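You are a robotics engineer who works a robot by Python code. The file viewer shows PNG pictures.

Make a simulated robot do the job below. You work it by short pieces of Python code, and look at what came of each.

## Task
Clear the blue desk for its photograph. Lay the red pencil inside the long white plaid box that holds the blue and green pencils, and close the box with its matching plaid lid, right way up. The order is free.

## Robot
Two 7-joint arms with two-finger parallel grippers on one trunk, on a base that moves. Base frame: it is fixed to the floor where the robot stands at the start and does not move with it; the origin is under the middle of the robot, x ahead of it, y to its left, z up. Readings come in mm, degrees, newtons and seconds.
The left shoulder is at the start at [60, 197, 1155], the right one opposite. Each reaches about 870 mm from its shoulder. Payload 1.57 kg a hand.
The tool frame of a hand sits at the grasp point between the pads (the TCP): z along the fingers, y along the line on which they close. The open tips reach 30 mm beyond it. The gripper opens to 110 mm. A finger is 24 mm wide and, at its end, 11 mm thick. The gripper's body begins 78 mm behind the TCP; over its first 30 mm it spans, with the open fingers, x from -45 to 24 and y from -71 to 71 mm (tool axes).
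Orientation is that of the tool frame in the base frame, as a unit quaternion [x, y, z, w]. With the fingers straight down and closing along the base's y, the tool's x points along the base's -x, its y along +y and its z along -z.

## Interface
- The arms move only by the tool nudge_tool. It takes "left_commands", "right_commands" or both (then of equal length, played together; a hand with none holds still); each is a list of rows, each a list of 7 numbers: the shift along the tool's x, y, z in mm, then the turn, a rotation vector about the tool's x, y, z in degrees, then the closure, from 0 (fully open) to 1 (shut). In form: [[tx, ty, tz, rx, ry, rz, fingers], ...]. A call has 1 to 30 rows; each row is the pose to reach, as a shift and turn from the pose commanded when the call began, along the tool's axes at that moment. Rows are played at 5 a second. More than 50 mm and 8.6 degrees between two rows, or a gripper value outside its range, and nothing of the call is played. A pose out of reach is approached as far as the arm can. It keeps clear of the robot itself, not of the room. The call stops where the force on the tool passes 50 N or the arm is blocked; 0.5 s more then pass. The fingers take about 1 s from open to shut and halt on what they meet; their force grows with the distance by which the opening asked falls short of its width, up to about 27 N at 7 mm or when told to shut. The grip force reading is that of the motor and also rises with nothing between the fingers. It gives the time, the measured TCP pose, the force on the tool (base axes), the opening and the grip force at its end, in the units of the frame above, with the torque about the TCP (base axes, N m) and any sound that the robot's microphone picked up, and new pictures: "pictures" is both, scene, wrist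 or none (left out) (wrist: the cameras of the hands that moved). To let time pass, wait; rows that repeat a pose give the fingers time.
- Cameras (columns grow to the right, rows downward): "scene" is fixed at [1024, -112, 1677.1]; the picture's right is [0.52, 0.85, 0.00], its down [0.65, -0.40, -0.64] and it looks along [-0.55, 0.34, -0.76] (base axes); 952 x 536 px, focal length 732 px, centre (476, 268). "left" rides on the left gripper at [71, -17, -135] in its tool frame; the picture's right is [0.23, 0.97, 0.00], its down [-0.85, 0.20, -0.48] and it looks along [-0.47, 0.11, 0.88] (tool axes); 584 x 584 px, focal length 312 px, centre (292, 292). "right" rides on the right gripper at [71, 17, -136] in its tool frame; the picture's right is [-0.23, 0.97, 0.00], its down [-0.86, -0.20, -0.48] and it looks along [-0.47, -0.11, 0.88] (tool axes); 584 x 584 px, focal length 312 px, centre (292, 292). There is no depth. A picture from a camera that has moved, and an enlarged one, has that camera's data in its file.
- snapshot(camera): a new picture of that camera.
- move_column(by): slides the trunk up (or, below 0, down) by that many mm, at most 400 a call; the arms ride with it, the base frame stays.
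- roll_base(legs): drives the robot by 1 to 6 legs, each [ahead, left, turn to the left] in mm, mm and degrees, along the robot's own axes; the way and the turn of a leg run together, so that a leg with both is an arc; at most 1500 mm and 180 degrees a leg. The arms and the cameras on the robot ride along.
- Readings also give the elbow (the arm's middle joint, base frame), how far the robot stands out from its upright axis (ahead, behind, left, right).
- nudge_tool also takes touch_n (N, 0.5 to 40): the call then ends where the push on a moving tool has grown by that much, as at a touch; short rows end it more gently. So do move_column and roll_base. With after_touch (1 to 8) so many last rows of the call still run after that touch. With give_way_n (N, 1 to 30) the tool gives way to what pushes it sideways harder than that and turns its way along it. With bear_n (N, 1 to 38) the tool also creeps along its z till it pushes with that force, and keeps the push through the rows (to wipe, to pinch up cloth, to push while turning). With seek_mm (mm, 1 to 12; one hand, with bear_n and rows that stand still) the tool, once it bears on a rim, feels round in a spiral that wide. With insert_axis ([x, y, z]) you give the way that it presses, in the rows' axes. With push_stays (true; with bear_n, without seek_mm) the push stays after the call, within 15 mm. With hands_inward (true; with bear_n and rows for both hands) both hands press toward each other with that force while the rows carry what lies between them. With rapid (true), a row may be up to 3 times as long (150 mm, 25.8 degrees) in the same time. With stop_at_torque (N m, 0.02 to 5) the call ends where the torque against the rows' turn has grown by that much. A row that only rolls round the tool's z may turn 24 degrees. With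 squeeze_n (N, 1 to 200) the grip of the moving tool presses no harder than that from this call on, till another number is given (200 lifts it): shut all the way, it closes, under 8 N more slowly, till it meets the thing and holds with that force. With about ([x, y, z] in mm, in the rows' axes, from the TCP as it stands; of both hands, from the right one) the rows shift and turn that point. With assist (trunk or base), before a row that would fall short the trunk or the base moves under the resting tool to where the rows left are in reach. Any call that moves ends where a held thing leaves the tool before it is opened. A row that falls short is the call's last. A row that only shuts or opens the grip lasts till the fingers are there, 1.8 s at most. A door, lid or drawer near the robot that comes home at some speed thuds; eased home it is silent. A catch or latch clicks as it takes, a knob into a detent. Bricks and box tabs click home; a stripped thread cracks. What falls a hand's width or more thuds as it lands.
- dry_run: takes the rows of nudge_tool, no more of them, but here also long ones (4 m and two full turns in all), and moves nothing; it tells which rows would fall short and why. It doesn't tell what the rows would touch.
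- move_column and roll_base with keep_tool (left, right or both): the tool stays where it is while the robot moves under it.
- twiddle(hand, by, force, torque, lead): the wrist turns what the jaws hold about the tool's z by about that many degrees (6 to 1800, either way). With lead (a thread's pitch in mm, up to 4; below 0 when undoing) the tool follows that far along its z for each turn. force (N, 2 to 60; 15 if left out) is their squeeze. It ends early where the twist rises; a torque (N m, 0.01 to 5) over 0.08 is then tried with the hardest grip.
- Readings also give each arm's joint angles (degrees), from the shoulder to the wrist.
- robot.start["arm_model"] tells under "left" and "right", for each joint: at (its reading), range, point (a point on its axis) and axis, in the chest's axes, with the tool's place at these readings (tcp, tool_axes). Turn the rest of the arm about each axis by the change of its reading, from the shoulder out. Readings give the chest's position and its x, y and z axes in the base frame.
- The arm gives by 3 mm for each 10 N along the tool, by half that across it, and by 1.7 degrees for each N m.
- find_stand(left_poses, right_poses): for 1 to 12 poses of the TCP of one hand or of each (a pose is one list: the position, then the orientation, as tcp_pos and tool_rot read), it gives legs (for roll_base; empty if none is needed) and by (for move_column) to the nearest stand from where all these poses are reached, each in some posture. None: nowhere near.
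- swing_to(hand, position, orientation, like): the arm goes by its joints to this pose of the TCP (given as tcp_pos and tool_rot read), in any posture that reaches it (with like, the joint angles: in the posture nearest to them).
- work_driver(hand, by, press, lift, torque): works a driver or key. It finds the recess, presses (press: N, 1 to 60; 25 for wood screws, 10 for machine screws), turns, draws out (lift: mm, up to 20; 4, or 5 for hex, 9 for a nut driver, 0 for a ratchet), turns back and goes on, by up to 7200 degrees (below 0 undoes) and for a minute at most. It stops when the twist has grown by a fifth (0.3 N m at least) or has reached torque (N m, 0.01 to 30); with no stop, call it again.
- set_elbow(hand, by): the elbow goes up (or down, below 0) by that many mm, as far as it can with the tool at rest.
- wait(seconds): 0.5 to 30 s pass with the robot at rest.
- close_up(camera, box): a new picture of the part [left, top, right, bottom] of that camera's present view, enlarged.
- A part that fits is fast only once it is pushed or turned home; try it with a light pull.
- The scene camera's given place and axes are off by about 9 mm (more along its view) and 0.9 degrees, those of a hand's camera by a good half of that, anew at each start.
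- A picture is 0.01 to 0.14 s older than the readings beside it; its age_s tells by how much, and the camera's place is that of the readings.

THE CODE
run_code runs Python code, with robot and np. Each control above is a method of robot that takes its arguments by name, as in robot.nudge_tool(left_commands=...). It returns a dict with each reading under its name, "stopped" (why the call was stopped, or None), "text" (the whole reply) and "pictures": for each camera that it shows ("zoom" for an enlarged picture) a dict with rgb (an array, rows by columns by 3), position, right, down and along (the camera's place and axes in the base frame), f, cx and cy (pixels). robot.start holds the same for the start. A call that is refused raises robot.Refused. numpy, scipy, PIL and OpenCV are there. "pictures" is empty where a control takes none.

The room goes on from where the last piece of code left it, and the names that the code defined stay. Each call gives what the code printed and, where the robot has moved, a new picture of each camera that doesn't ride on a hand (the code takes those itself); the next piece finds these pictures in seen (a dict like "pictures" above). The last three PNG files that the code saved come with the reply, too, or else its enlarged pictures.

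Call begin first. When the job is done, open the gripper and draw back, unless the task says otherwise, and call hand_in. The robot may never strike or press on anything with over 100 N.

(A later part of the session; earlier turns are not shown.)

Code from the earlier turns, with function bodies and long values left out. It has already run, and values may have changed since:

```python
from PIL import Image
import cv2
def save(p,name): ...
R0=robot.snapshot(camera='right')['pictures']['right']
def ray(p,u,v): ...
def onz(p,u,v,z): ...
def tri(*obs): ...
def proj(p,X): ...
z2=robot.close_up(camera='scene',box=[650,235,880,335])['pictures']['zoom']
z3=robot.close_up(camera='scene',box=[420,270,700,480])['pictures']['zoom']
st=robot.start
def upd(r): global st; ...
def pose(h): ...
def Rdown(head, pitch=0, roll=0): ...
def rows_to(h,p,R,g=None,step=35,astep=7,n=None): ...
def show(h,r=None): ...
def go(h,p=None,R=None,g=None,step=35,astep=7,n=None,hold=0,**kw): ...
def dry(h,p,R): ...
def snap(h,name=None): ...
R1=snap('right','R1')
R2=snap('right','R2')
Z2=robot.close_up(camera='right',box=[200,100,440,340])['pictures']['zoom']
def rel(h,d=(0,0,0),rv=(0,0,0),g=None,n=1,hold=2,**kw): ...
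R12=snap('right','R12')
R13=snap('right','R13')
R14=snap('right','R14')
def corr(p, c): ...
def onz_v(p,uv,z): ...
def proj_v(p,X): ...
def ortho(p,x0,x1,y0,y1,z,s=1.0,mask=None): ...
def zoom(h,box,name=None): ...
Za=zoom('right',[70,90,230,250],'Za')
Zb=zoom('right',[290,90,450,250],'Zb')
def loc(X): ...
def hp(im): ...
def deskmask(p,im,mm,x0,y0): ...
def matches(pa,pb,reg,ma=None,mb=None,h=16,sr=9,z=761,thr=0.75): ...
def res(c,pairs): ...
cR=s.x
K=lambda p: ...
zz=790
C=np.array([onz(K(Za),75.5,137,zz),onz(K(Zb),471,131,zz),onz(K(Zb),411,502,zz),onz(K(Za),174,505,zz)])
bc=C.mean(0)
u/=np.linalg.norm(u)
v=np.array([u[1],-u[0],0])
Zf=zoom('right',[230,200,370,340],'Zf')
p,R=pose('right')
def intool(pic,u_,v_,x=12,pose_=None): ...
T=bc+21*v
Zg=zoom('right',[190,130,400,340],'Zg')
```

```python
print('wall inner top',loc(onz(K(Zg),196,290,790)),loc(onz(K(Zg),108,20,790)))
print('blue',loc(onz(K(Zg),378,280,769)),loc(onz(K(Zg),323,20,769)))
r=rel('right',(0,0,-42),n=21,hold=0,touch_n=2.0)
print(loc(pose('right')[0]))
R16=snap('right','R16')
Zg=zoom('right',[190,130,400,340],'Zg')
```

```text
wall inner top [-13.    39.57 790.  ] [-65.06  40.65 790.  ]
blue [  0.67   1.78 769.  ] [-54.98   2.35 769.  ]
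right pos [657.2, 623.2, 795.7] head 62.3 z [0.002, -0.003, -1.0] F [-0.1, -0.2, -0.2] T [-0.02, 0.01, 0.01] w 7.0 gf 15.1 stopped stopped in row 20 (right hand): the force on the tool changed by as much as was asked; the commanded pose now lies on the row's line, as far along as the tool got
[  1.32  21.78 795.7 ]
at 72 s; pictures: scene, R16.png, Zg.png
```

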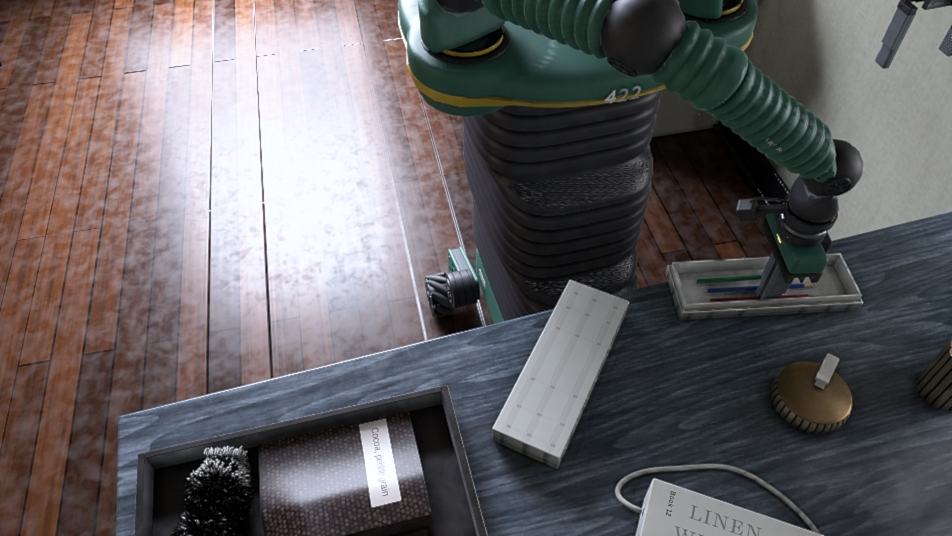

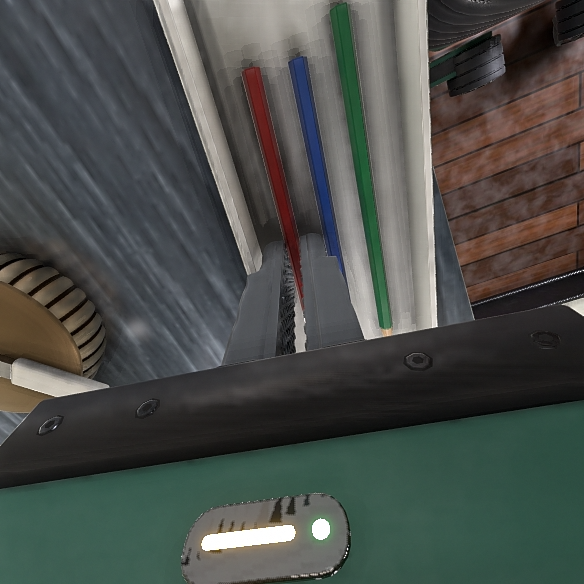

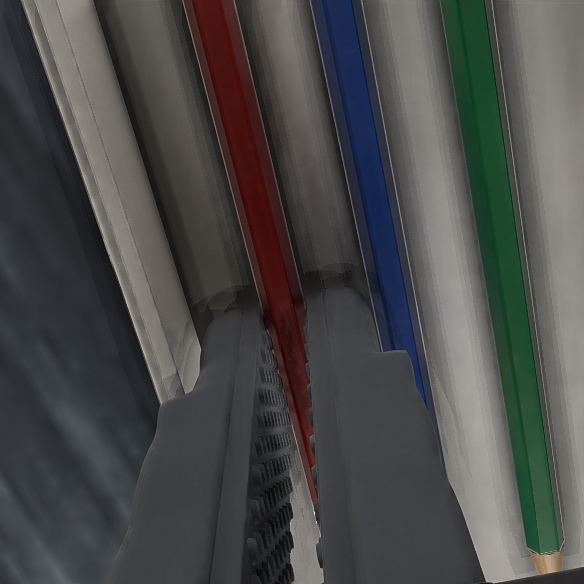

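```python
rel('right',(0,0,0.5),g=0.89,hold=4)
rel('right',(0,0,12),n=4)
R17=snap('right','R17')
rel('right',(0,0,90),n=6)
R18=snap('right','R18')
zs=zoom('scene',[650,235,880,335],'zs')
```

```text
right pos [656.4, 620.1, 795.1] head 62.3 z [-0.001, -0.003, -1.0] F [0.4, -0.7, 0.1] T [0.02, 0.0, -0.02] w 12.0 gf 0.0 stopped None
right pos [654.8, 623.1, 807.8] head 62.3 z [-0.001, -0.003, -1.0] F [-0.6, -0.4, -0.1] T [0.0, 0.04, 0.0] w 12.0 gf 0.1 stopped None
right pos [657.0, 622.0, 897.7] head 62.3 z [-0.001, -0.003, -1.0] F [0.3, 0.0, 1.2] T [-0.01, 0.01, 0.02] w 12.0 gf 0.0 stopped None
at 76 s; pictures: scene, R17.png, R18.png, zs.png
```

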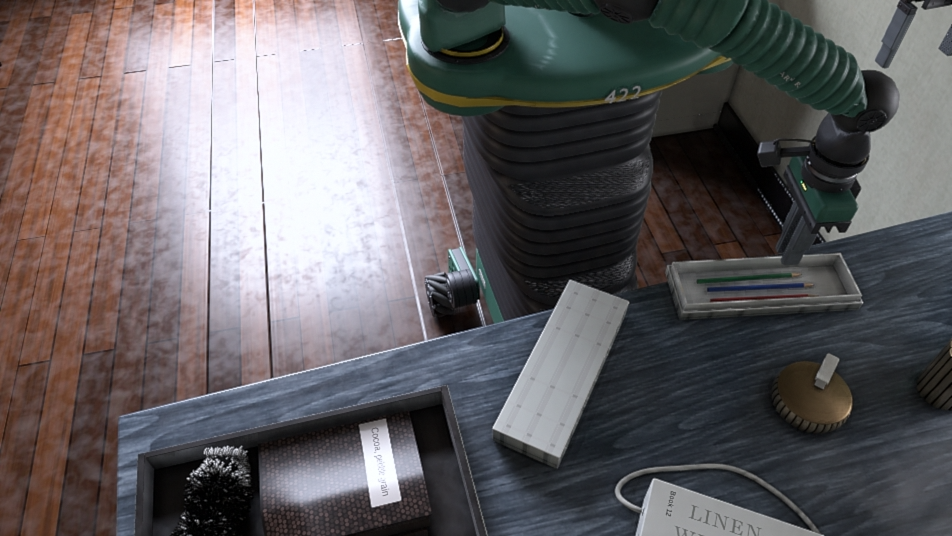

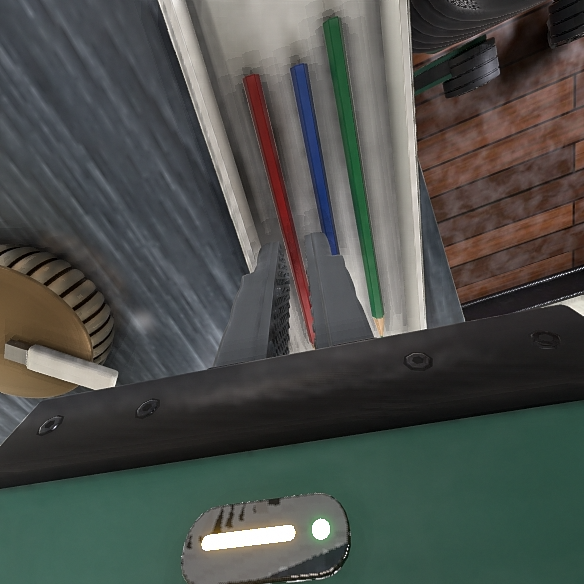

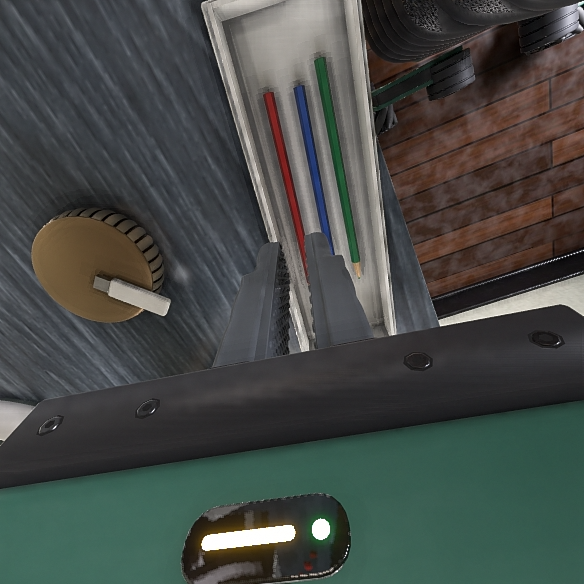

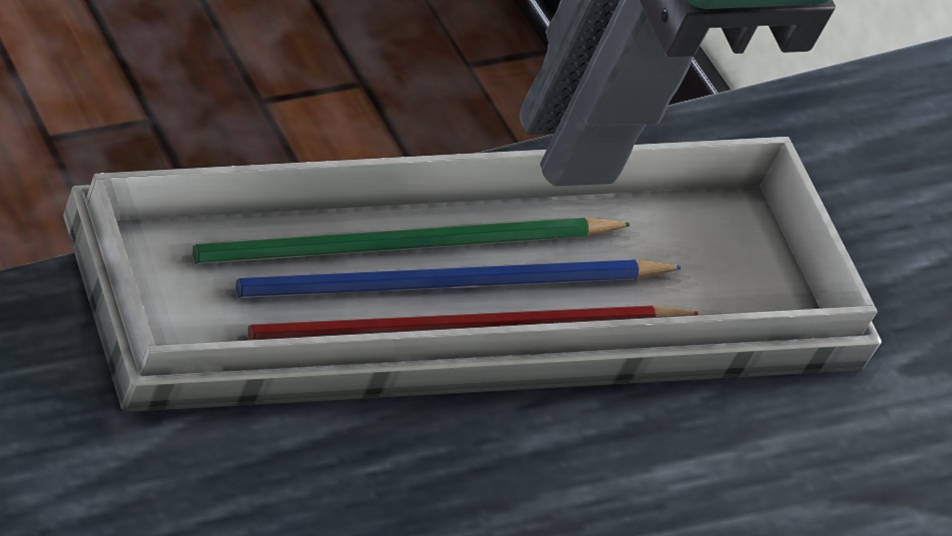

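```python
T=bc-20*u
go('right',[T[0],T[1],960],Rdown(62.6),g=0.0,hold=5,step=25)
B1=snap('right','B1')
B1z=[zoom('right',[180,0,380,200]),zoom('right',[230,200,430,400])]
lu=np.array([np.cos(np.radians(123)),np.sin(np.radians(123)),0])
T=np.array([597,283,0])-20*lu
dry('right',[T[0],T[1],960],Rdown(123))
go('right',[T[0],T[1],960],Rdown(123),hold=5,step=30)
D1=snap('right','D1')
print(st['right_joint angles'],[l for l in st['text'].split('\n') if 'allow' in l])
```

```text
right pos [627.8, 614.5, 958.4] head 62.8 z [0.001, 0.003, -1.0] F [-0.2, 0.2, 0.6] T [0.02, 0.0, -0.01] w 109.7 gf 0.0 stopped None
every row is in reach
right pos [606.9, 266.6, 963.0] head 123.2 z [0.004, -0.005, -1.0] F [0.8, -0.2, 0.1] T [0.04, 0.0, -0.03] w 109.7 gf 0.1 stopped None
[43.3, 51.3, 64.4, 103.4, -53.3, 61.6, -96.7] ["right joints allow a turn about the tool's z of: [330.0, -80.0]"]
at 82 s; pictures: scene, B1.png, D1.png
```

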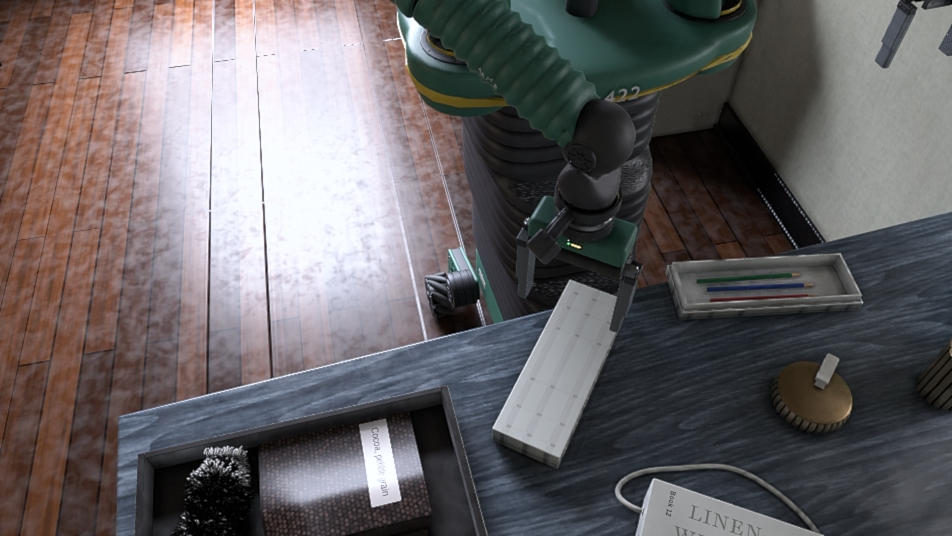

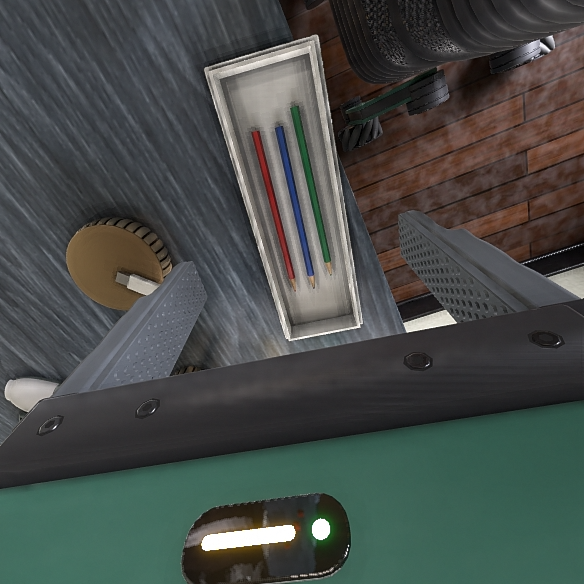

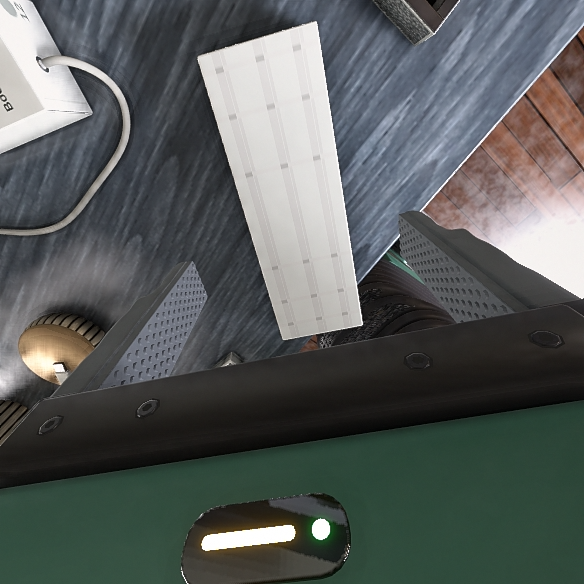

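```python
D1z=[zoom('right',[180,0,340,160]),zoom('right',[240,230,400,390])]
Image.fromarray(np.hstack([D1z[0]['rgb'],D1z[1]['rgb']]).astype(np.uint8)).save('d.png')
Image.fromarray(np.hstack([B1z[0]['rgb'],B1z[1]['rgb']]).astype(np.uint8)).save('b.png')
zl=zoom('scene',[470,380,640,480],'zl')
```

```text
at 82 s; pictures: d.png, b.png, zl.png
```

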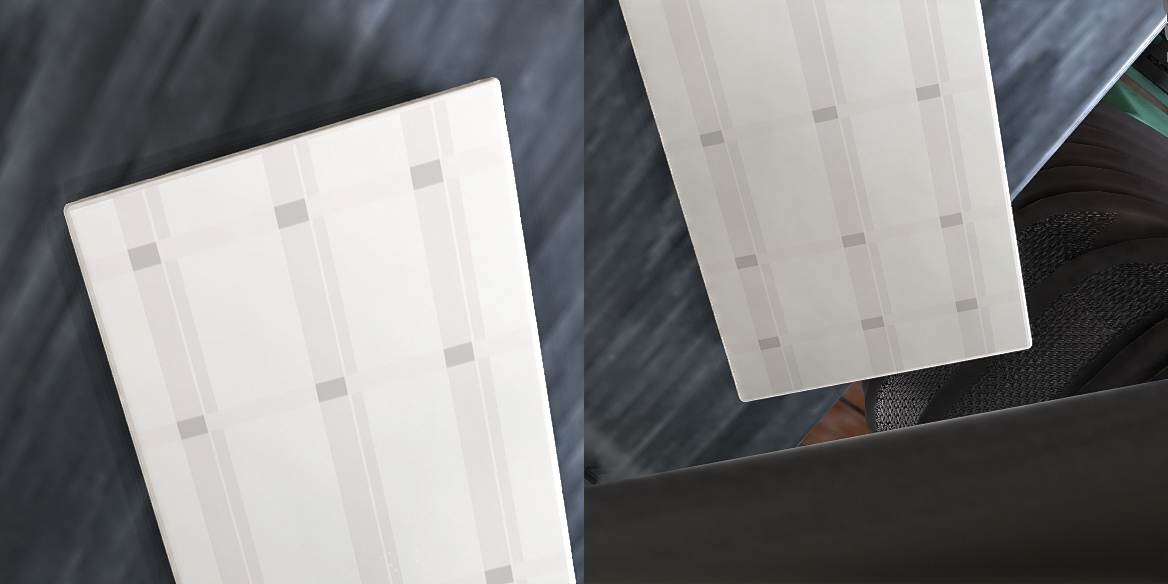

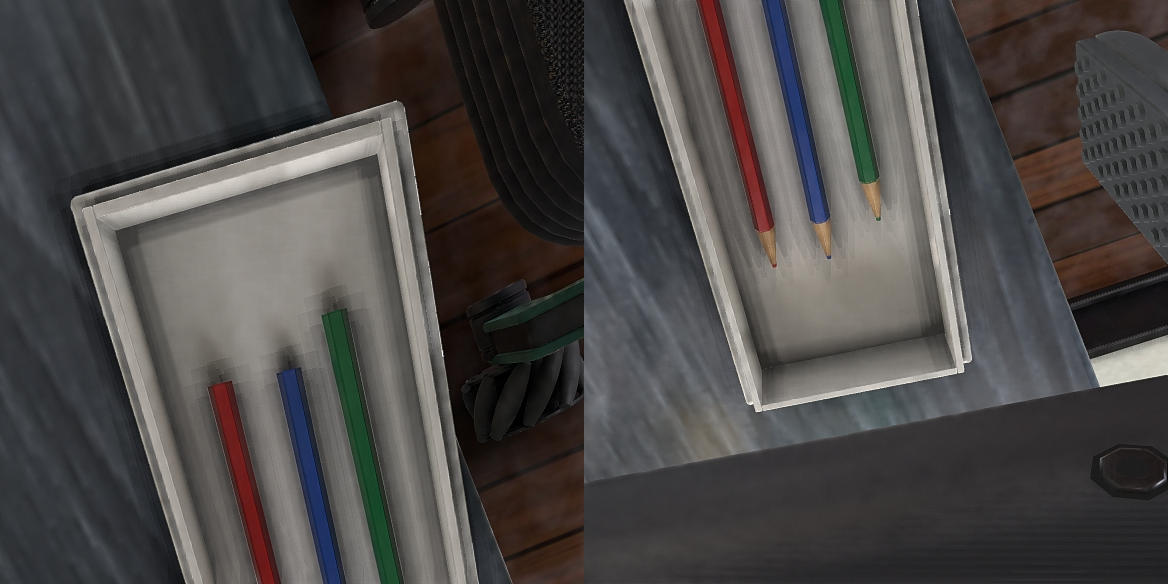

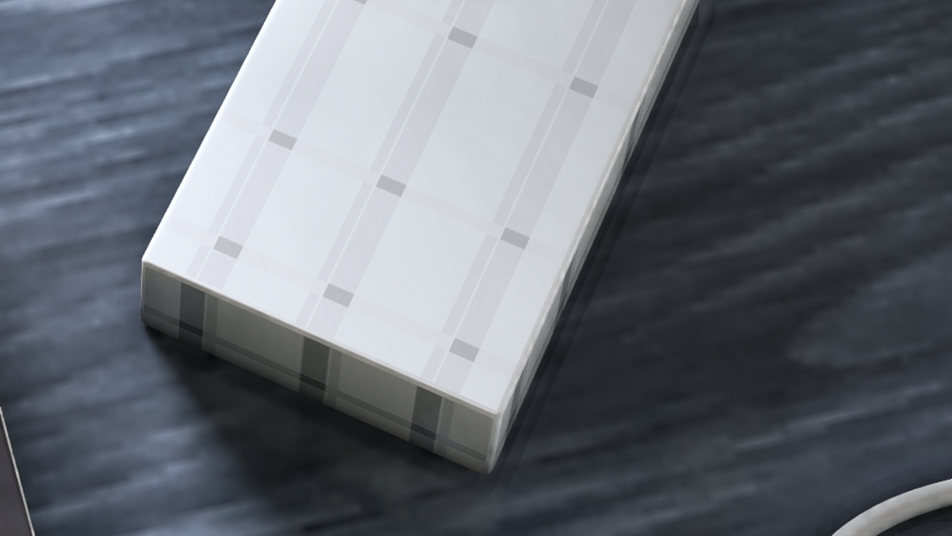

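```python
def vh(p,bot,top,z0=761):
    B=onz(p,*bot,z0);o,d=ray(p,*top)
    t=((B-o)[:2]@d[:2])/(d[:2]@d[:2]);return (o+t*d)[2]-z0
print('lid h',vh(zl,(141,322),(143,261)),vh(zl,(490,474),(499,413)))
print('shoulder h',vh(z2,(123,411),(134,378)),vh(z2,(864,368),(881,341)))
def rect(C):
    C=np.array(C);c=C.mean(0);u=C[1]-C[0]+C[2]-C[3];w=C[3]-C[0]+C[2]-C[1]
    print('  c',c,'head %.2f %.2f'%(np.degrees(np.arctan2(u[1],u[0])),np.degrees(np.arctan2(w[1],w[0]))+90),[round(float(np.linalg.norm(C[i]-C[(i+1)%4])),1) for i in range(4)])
    return c,np.degrees(np.arctan2(u[1],u[0]))
print('lid')
for zz in [785,788,791]:
    rect([onz(K(D1z[0]),499,79,zz),onz(K(D1z[1]),1032-584,348,zz),onz(K(D1z[1]),741-584,403,zz),onz(K(D1z[0]),63,209,zz)])
print('rim')
for zz in [787,790,793]:
    rect([onz(K(B1z[0]),391,117,zz),onz(K(B1z[1]),964-584,372,zz),onz(K(B1z[1]),756-584,412,zz),onz(K(B1z[0]),82,209,zz)])
print('shoulder')
for zz in [775,778,781]:
    rect([onz(K(B1z[0]),403,100,zz),onz(K(B1z[1]),972-584,361,zz),onz(K(B1z[1]),747-584,405,zz),onz(K(B1z[0]),69,199,zz)])
print('scene lid');rect([onz(z3,u_,v_,788) for u_,v_ in [(305,405),(501,26),(651,78),(474,478)]])
print('scene rim');rect([onz(z2,u_,v_,791) for u_,v_ in [(94,175),(789,137),(876,311),(149,351)]])
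```

```text
lid h 32.62828004293965 33.519653688842936
shoulder h 20.399709172218763 16.529210940088774
lid
  c [600.17 282.68 785.  ] head 122.66 122.71 [289.9, 98.4, 289.9, 98.4]
  c [600.46 281.96 788.  ] head 122.66 122.71 [287.2, 97.5, 287.2, 97.5]
  c [600.75 281.25 791.  ] head 122.66 122.71 [284.4, 96.5, 284.4, 96.5]
rim
  c [639.01 633.88 787.  ] head 62.61 62.60 [276.6, 86.7, 276.3, 86.9]
  c [638.51 633.18 790.  ] head 62.61 62.60 [273.9, 85.8, 273.6, 86.0]
  c [638.02 632.49 793.  ] head 62.61 62.60 [271.2, 85.0, 270.9, 85.2]
shoulder
  c [638.75 633.54 775.  ] head 62.60 62.61 [285.6, 96.9, 285.7, 97.0]
  c [638.27 632.87 778.  ] head 62.60 62.61 [282.9, 96.0, 283.0, 96.1]
  c [637.8  632.21 781.  ] head 62.60 62.61 [280.2, 95.1, 280.3, 95.2]
scene lid
  c [600.31 297.69 788.  ] head 122.65 123.23 [285.1, 95.5, 286.3, 95.1]
scene rim
  c [642.53 652.71 791.  ] head 62.48 61.92 [274.4, 85.9, 273.6, 85.1]
at 82 s; pictures: none, as the robot has not moved
```

```python
lc,lh=rect([onz(K(D1z[0]),499,79,794),onz(K(D1z[1]),1032-584,348,794),onz(K(D1z[1]),741-584,403,794),onz(K(D1z[0]),63,209,794)])
go('right',[lc[0],lc[1],880],Rdown(lh),hold=2,step=20)
go('right',[lc[0],lc[1],840],Rdown(lh),hold=4,step=15)
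D2=snap('right','D2')
```

```text
c [601.04 280.53 794.  ] head 122.66 122.71 [281.6, 95.6, 281.6, 95.6]
right pos [602.8, 281.2, 879.6] head 122.8 z [0.001, -0.003, -1.0] F [-0.3, -0.7, -0.5] T [-0.03, -0.01, 0.02] w 109.7 gf 0.0 stopped None
right pos [600.8, 280.6, 840.1] head 122.8 z [-0.006, 0.006, -1.0] F [-0.3, -0.4, 0.0] T [0.0, 0.02, 0.01] w 109.7 gf 0.0 stopped None
at 85 s; pictures: scene, D2.png
```

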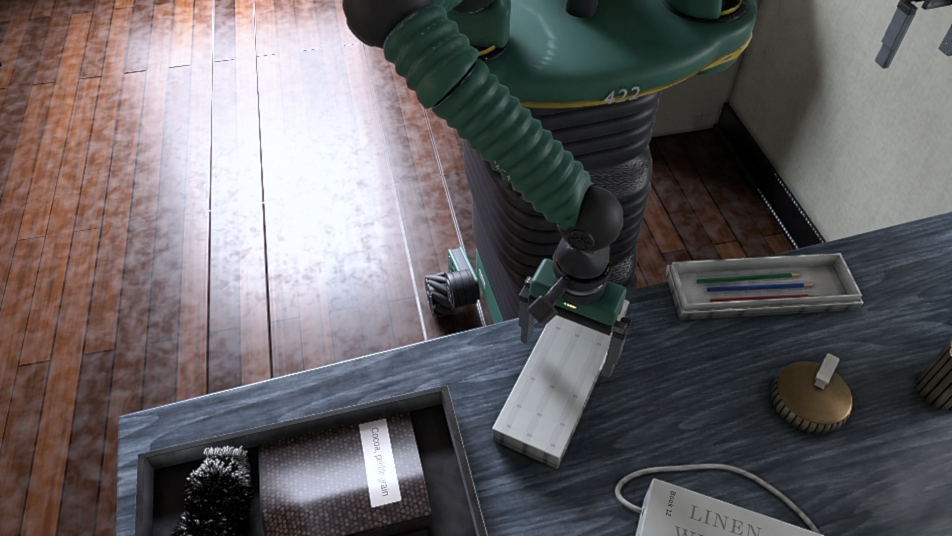

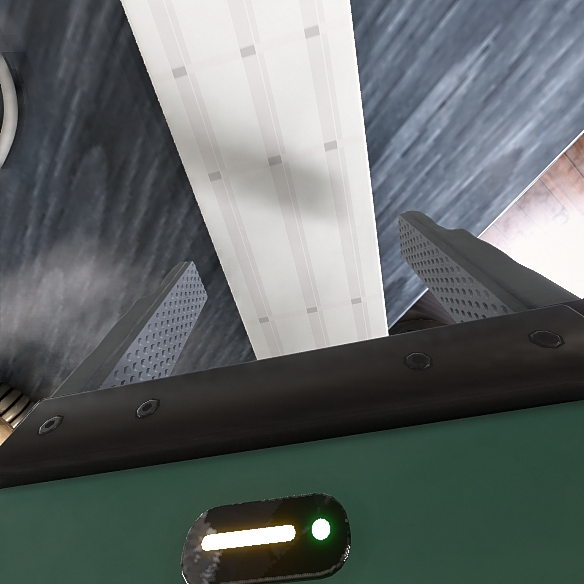

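```python
r=go('right',[lc[0],lc[1],800],Rdown(lh),step=4,hold=2,touch_n=3)
D3=snap('right','D3')
if r['stopped'] is None:
    rel('right',g=0.35,hold=7,squeeze_n=12)
    D4=snap('right','D4')
```

```text
right pos [600.4, 279.0, 801.1] head 122.2 z [-0.003, 0.004, -1.0] F [-0.3, 0.2, -0.3] T [-0.01, 0.01, -0.02] w 109.7 gf 0.1 stopped None
right pos [598.7, 280.1, 801.1] head 122.3 z [0.0, -0.0, -1.0] F [-1.2, 0.8, 0.8] T [-0.01, -0.1, 0.02] w 95.1 gf 10.9 stopped None
at 90 s; pictures: scene, D3.png, D4.png
```

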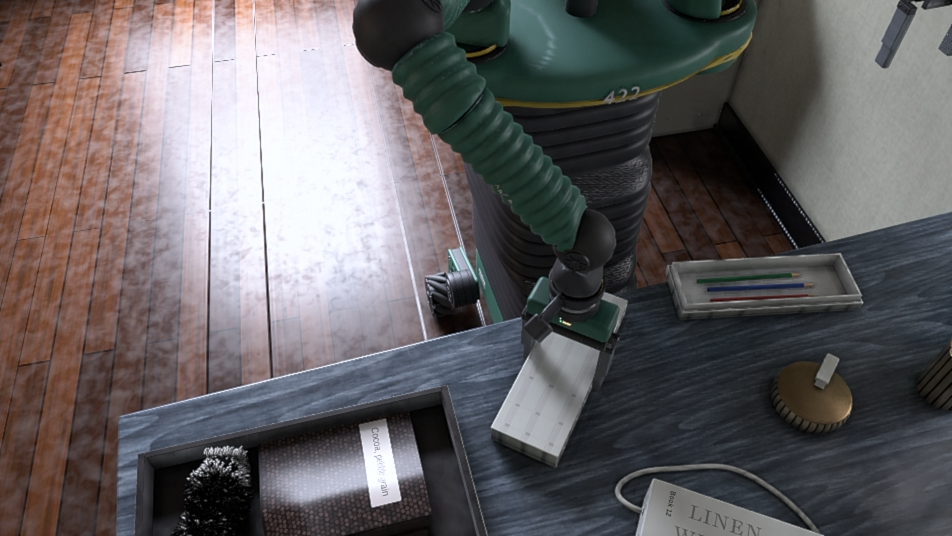

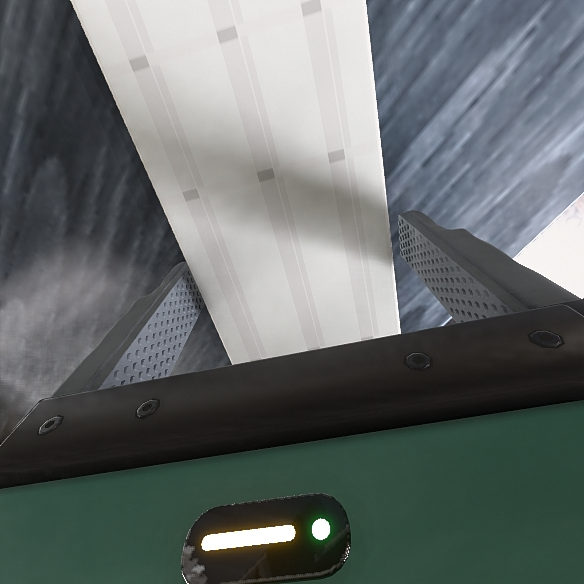

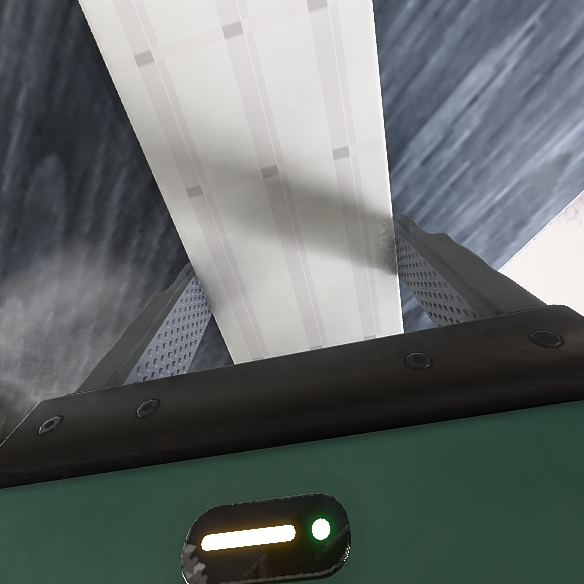

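```python
rel('right',(0,0,15),n=5)
rel('right',(0,0,85),n=6,hold=4)
D5=snap('right','D5')
print([l for l in st['text'].split('\n') if 'mean' in l])
```

```text
right pos [600.0, 279.4, 816.1] head 122.2 z [-0.003, -0.001, -1.0] F [0.0, -0.3, -1.7] T [-0.04, -0.03, 0.0] w 95.1 gf 10.7 stopped None
right pos [599.8, 279.5, 900.7] head 122.2 z [-0.003, -0.001, -1.0] F [0.3, -1.0, -2.2] T [-0.02, -0.02, -0.02] w 95.1 gf 10.7 stopped None
['left_mean force: [0.18, 0.25, -0.02]', 'right_mean force: [-0.16, -0.09, -1.82]']
at 94 s; pictures: scene, D5.png
```

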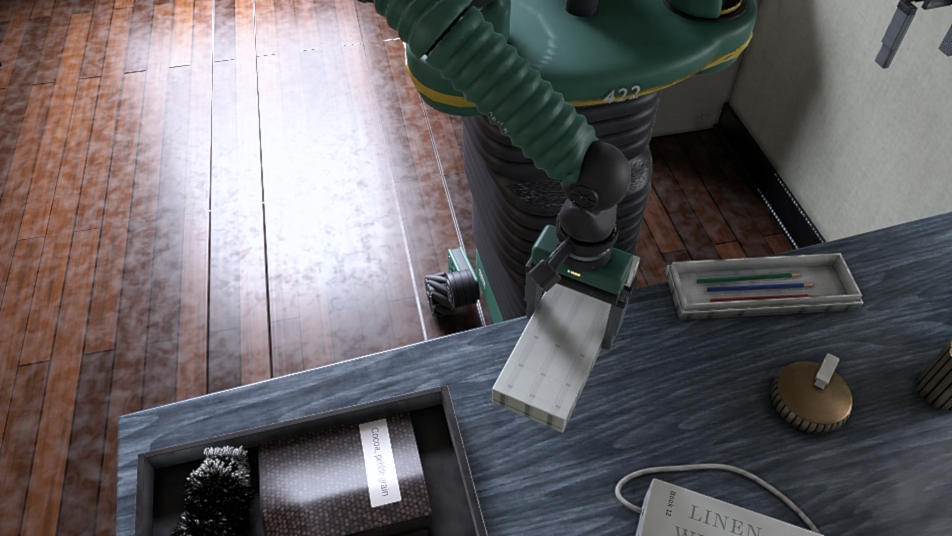

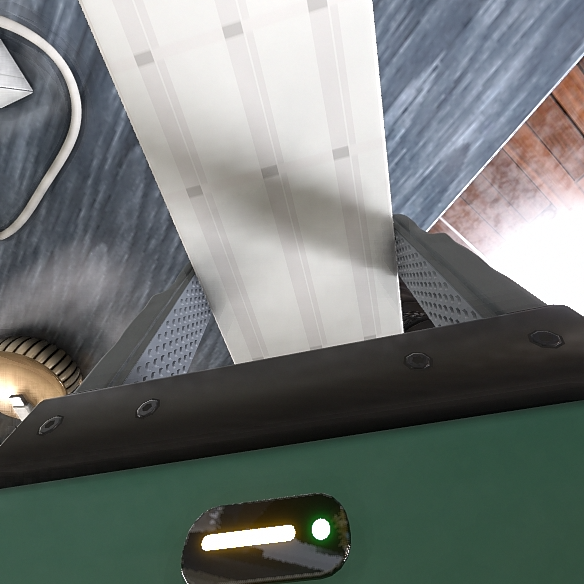

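```python
def blob(p,u_,v_,r=9):
    g=cv2.cvtColor(p['rgb'].astype(np.uint8),cv2.COLOR_RGB2GRAY).astype(float)
    for _ in range(3):
        a,b=int(round(u_)),int(round(v_));w=g[b-r:b+r+1,a-r:a+r+1]
        t=(np.percentile(w,3)+np.median(w))/2
        m=(w<t)*1.0;yy,xx=np.mgrid[b-r:b+r+1,a-r:a+r+1]
        u_,v_=(m*xx).sum()/m.sum(),(m*yy).sum()/m.sum()
    return u_+0.5,v_+0.5
lu=np.array([np.cos(np.radians(lh)),np.sin(np.radians(lh)),0]);lv=np.array([-lu[1],lu[0],0])
def lidloc(X): return np.array([(X-lc)@lu,(X-lc)@lv])
ref=[lidloc(onz(K(D1z[0]),*blob(D1z[0],*q,r=24),794)) for q in [(191,427),(331,389),(459,355)]]
ref+=[lidloc(onz(K(D1),*blob(D1,*q,r=6),794)) for q in [(248,174),(284,166),(316,157)]]
ref=np.array(ref);print(ref)
def inhand(pic,ps):
    out=[]
    p,R=ps
    for q in [(144,58),(233,30),(194,191),(269,172),(341,152)]:
        o,d=ray(K(pic),*blob(pic,*q,r=14));o=R.inv().apply(o-p);d=R.inv().apply(d)
        X=o+d*(7-o[2])/d[2];out.append([-X[0],X[1]])
    for q in [(79,0.5),(234,362),(373,0.5),(403,332)]:
        o,d=ray(K(pic),*q);o=R.inv().apply(o-p);d=R.inv().apply(d)
        X=o+d*(7-o[2])/d[2];print('edge',X)
    return np.array(out)
ih=inhand(D5,D5['tcp']);print(ih,ih-ref[[0,1,3,4,5]])
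bc2=np.array([638.1,632.5,0])
dry('right',[bc2[0],bc2[1],900],Rdown(62.6))
go('right',[bc2[0],bc2[1],900],Rdown(62.6),step=18,astep=4,hold=3)
E1=snap('right','E1')
```

```text
[[-95.27 -33.47]
 [-95.3   -0.06]
 [-95.31  29.79]
 [-47.78 -33.51]
 [-47.77  -0.03]
 [-47.95  29.61]]
edge [118.01 -49.25   7.  ]
edge [-45.77 -48.58   7.  ]
edge [94.39 48.37  7.  ]
edge [-47.16  48.42   7.  ]
[[-97.9  -34.92]
 [-98.06  -0.73]
 [-50.26 -33.75]
 [-41.36  -0.55]
 [-49.74  29.93]] [[-2.64 -1.45]
 [-2.76 -0.68]
 [-2.48 -0.23]
 [ 6.41 -0.51]
 [-1.79  0.32]]
every row is in reach
right pos [637.2, 631.6, 897.5] head 62.9 z [0.008, 0.002, -1.0] F [-0.4, 0.0, -1.9] T [-0.03, -0.04, 0.02] w 95.1 gf 10.5 stopped None
at 98 s; pictures: scene, E1.png
```

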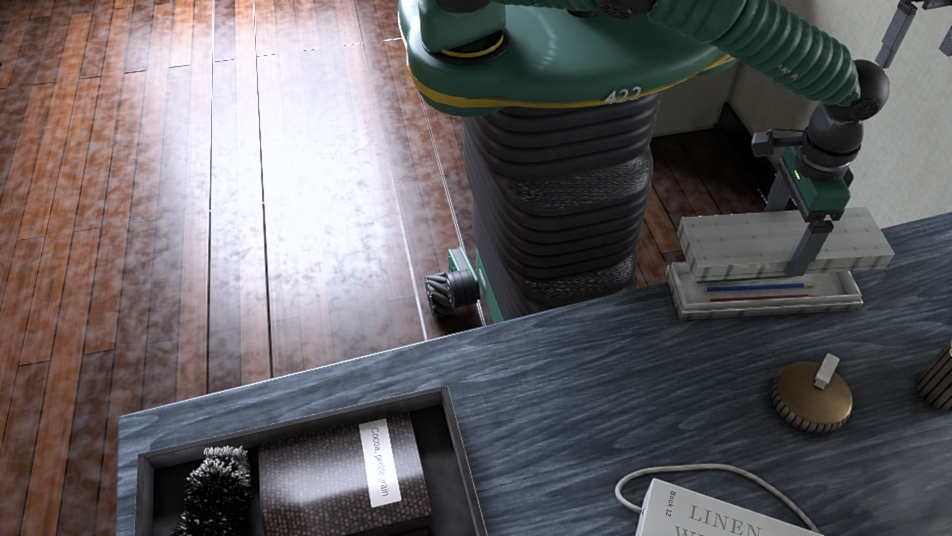

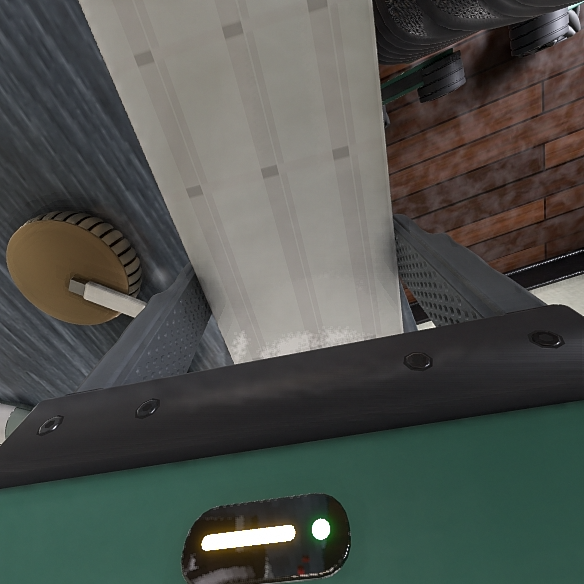

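```python
u=np.array([np.cos(np.radians(62.6)),np.sin(np.radians(62.6)),0]);v=np.array([u[1],-u[0],0]);bc=bc2
T=bc+2.2*u
go('right',[T[0],T[1],846],Rdown(62.6),step=8,hold=4)
print(loc(pose('right')[0]))
show('left')
for P,hd,pt in [([520,860,900],-50,40),([530,870,880],-45,35),([540,890,880],-60,30)]:
    dry('left',P,Rdown(hd,pitch=pt))
zs=zoom('scene',[650,215,890,335],'zs')
```

```text
right pos [637.3, 634.5, 848.9] head 62.4 z [0.0, -0.004, -1.0] F [-0.1, -0.2, -1.8] T [-0.01, 0.03, 0.01] w 95.1 gf 10.6 stopped None
[  1.41  -1.63 848.9 ]
left pos [504.7, 1020.9, 1000.4] head -14.8 z [0.0, 0.002, -1.0] F [0.7, 0.1, 0.0] T [0.04, 0.01, 0.01] w 110.2 gf 0.2 stopped None
every row is in reach
every row is in reach
every row is in reach
at 101 s; pictures: scene, zs.png
```

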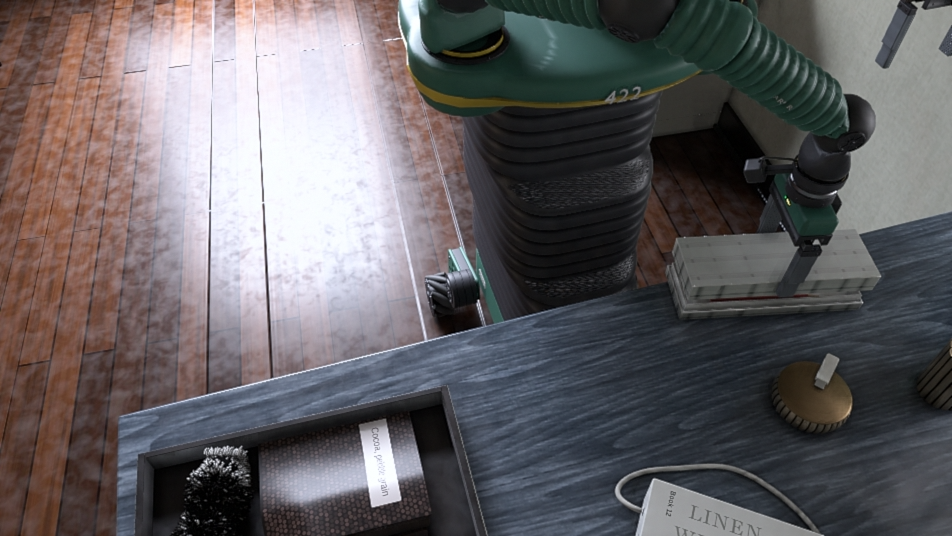

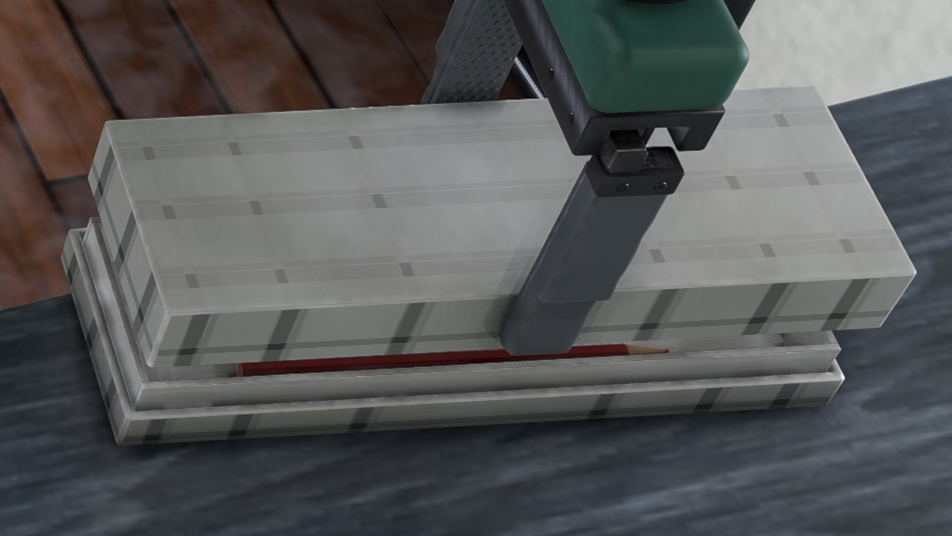

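```python
go('left',[510,870,885],Rdown(-50,pitch=42),step=20,astep=5,hold=4)
print(st['left_joint angles'],st['left_elbow'])
F1=snap('left','F1')
show('right')
```

```text
left pos [511.7, 869.3, 886.0] head -50.0 z [0.434, -0.511, -0.742] F [0.5, 0.7, 0.9] T [0.01, 0.01, -0.01] w 110.2 gf 0.1 stopped None
[106.1, 43.0, 28.0, 138.2, 41.0, 28.8, -157.0] [293.3, 981.0, 1357.3]
right pos [637.3, 634.5, 848.9] head 62.4 z [0.0, -0.004, -1.0] F [0.2, 0.3, -1.9] T [-0.01, 0.01, -0.01] w 95.1 gf 10.2 stopped None
at 104 s; pictures: scene, F1.png
```

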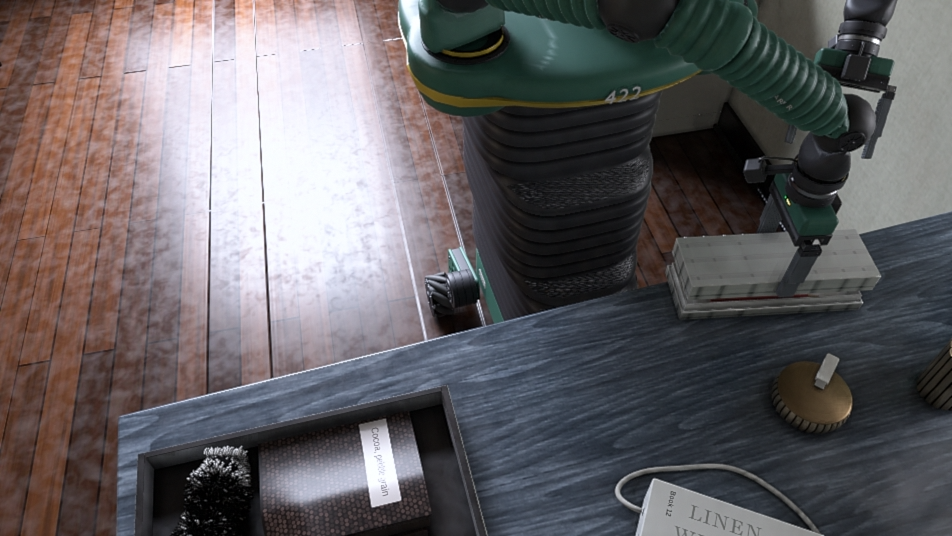

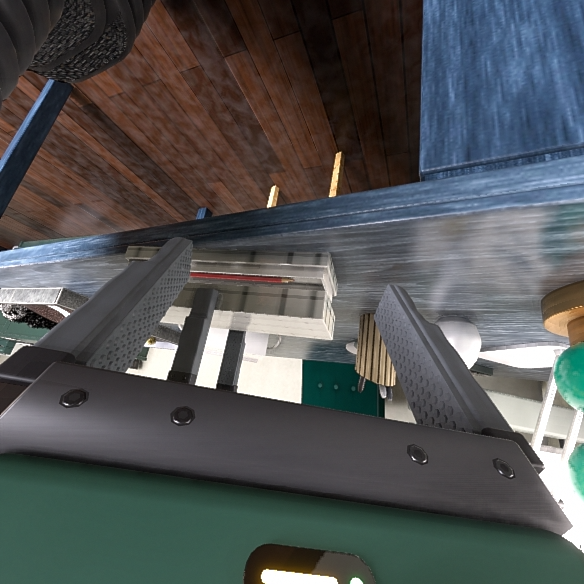

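```python
dry('left',[520,835,915],Rdown(-48,pitch=52))
go('left',[520,835,915],Rdown(-48,pitch=52),step=15,astep=4,hold=4)
print(st['left_joint angles'],st['left_elbow'])
F1=snap('left','F1')
for sgn in (1,-1):
    print(proj(F1,bc+sgn*141*u-48*v+[0,0,800]))
```

```text
every row is in reach
left pos [518.0, 834.7, 915.5] head -48.1 z [0.52, -0.59, -0.618] F [-0.3, -0.3, -0.5] T [-0.01, -0.01, -0.02] w 110.2 gf 0.0 stopped None
[113.0, 44.5, 33.1, 142.0, 44.7, 33.0, -161.0] [267.2, 985.6, 1353.5]
[361.13 216.45]
[129.02 199.43]
at 105 s; pictures: scene, F1.png
```

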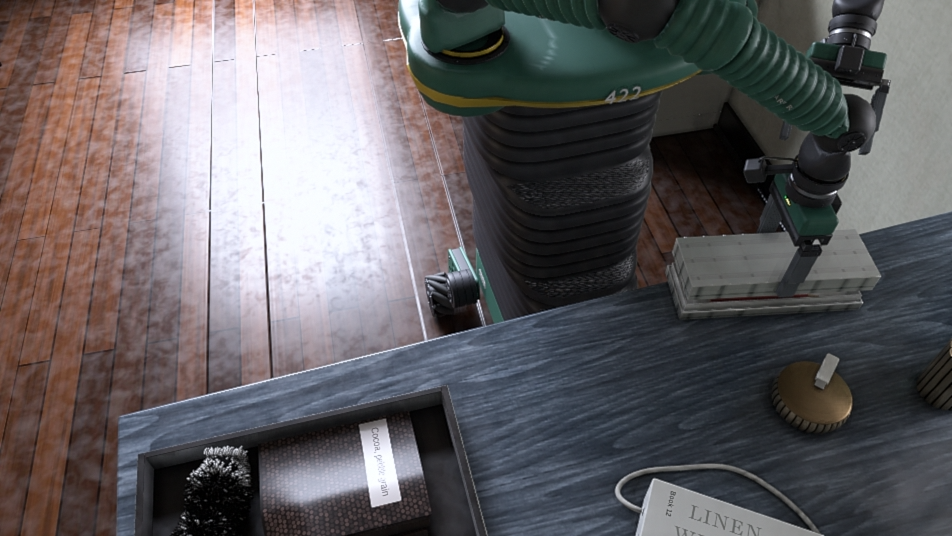

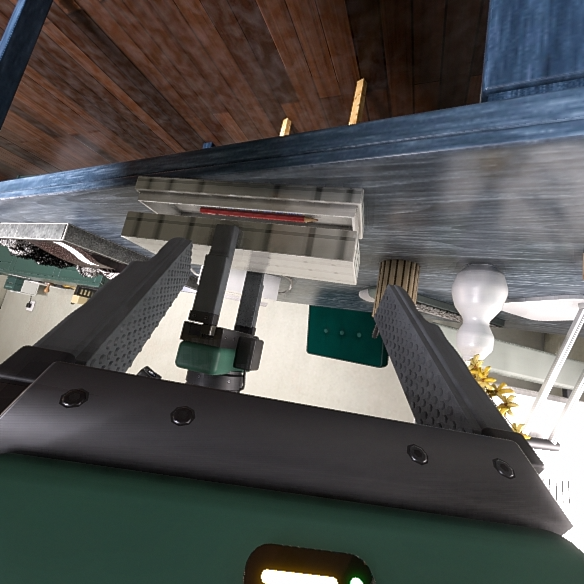

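```python
rel('right',(0,0,-8),n=4,hold=3,touch_n=2)
print(loc(pose('right')[0]))
def views4(tag=''):
    a=zoom('left',[105,160,202,257]);b=zoom('left',[295,180,392,277])
    c=zoom('scene',[640,235,799,325]);d=zoom('scene',[760,225,919,315])
    Image.fromarray(np.hstack([a['rgb'],b['rgb']]).astype(np.uint8)).save('vl.png')
    save(c,'vc.png');save(d,'vd.png')
    return a,b,c,d
V=views4()
```

```text
right pos [639.0, 634.4, 839.5] head 62.4 z [0.0, -0.004, -1.0] F [0.0, -0.4, -1.8] T [-0.04, -0.01, 0.0] w 95.1 gf 10.9 stopped None
[  2.1   -0.08 839.5 ]
at 107 s; pictures: scene, vl.png, vc.png, vd.png
```

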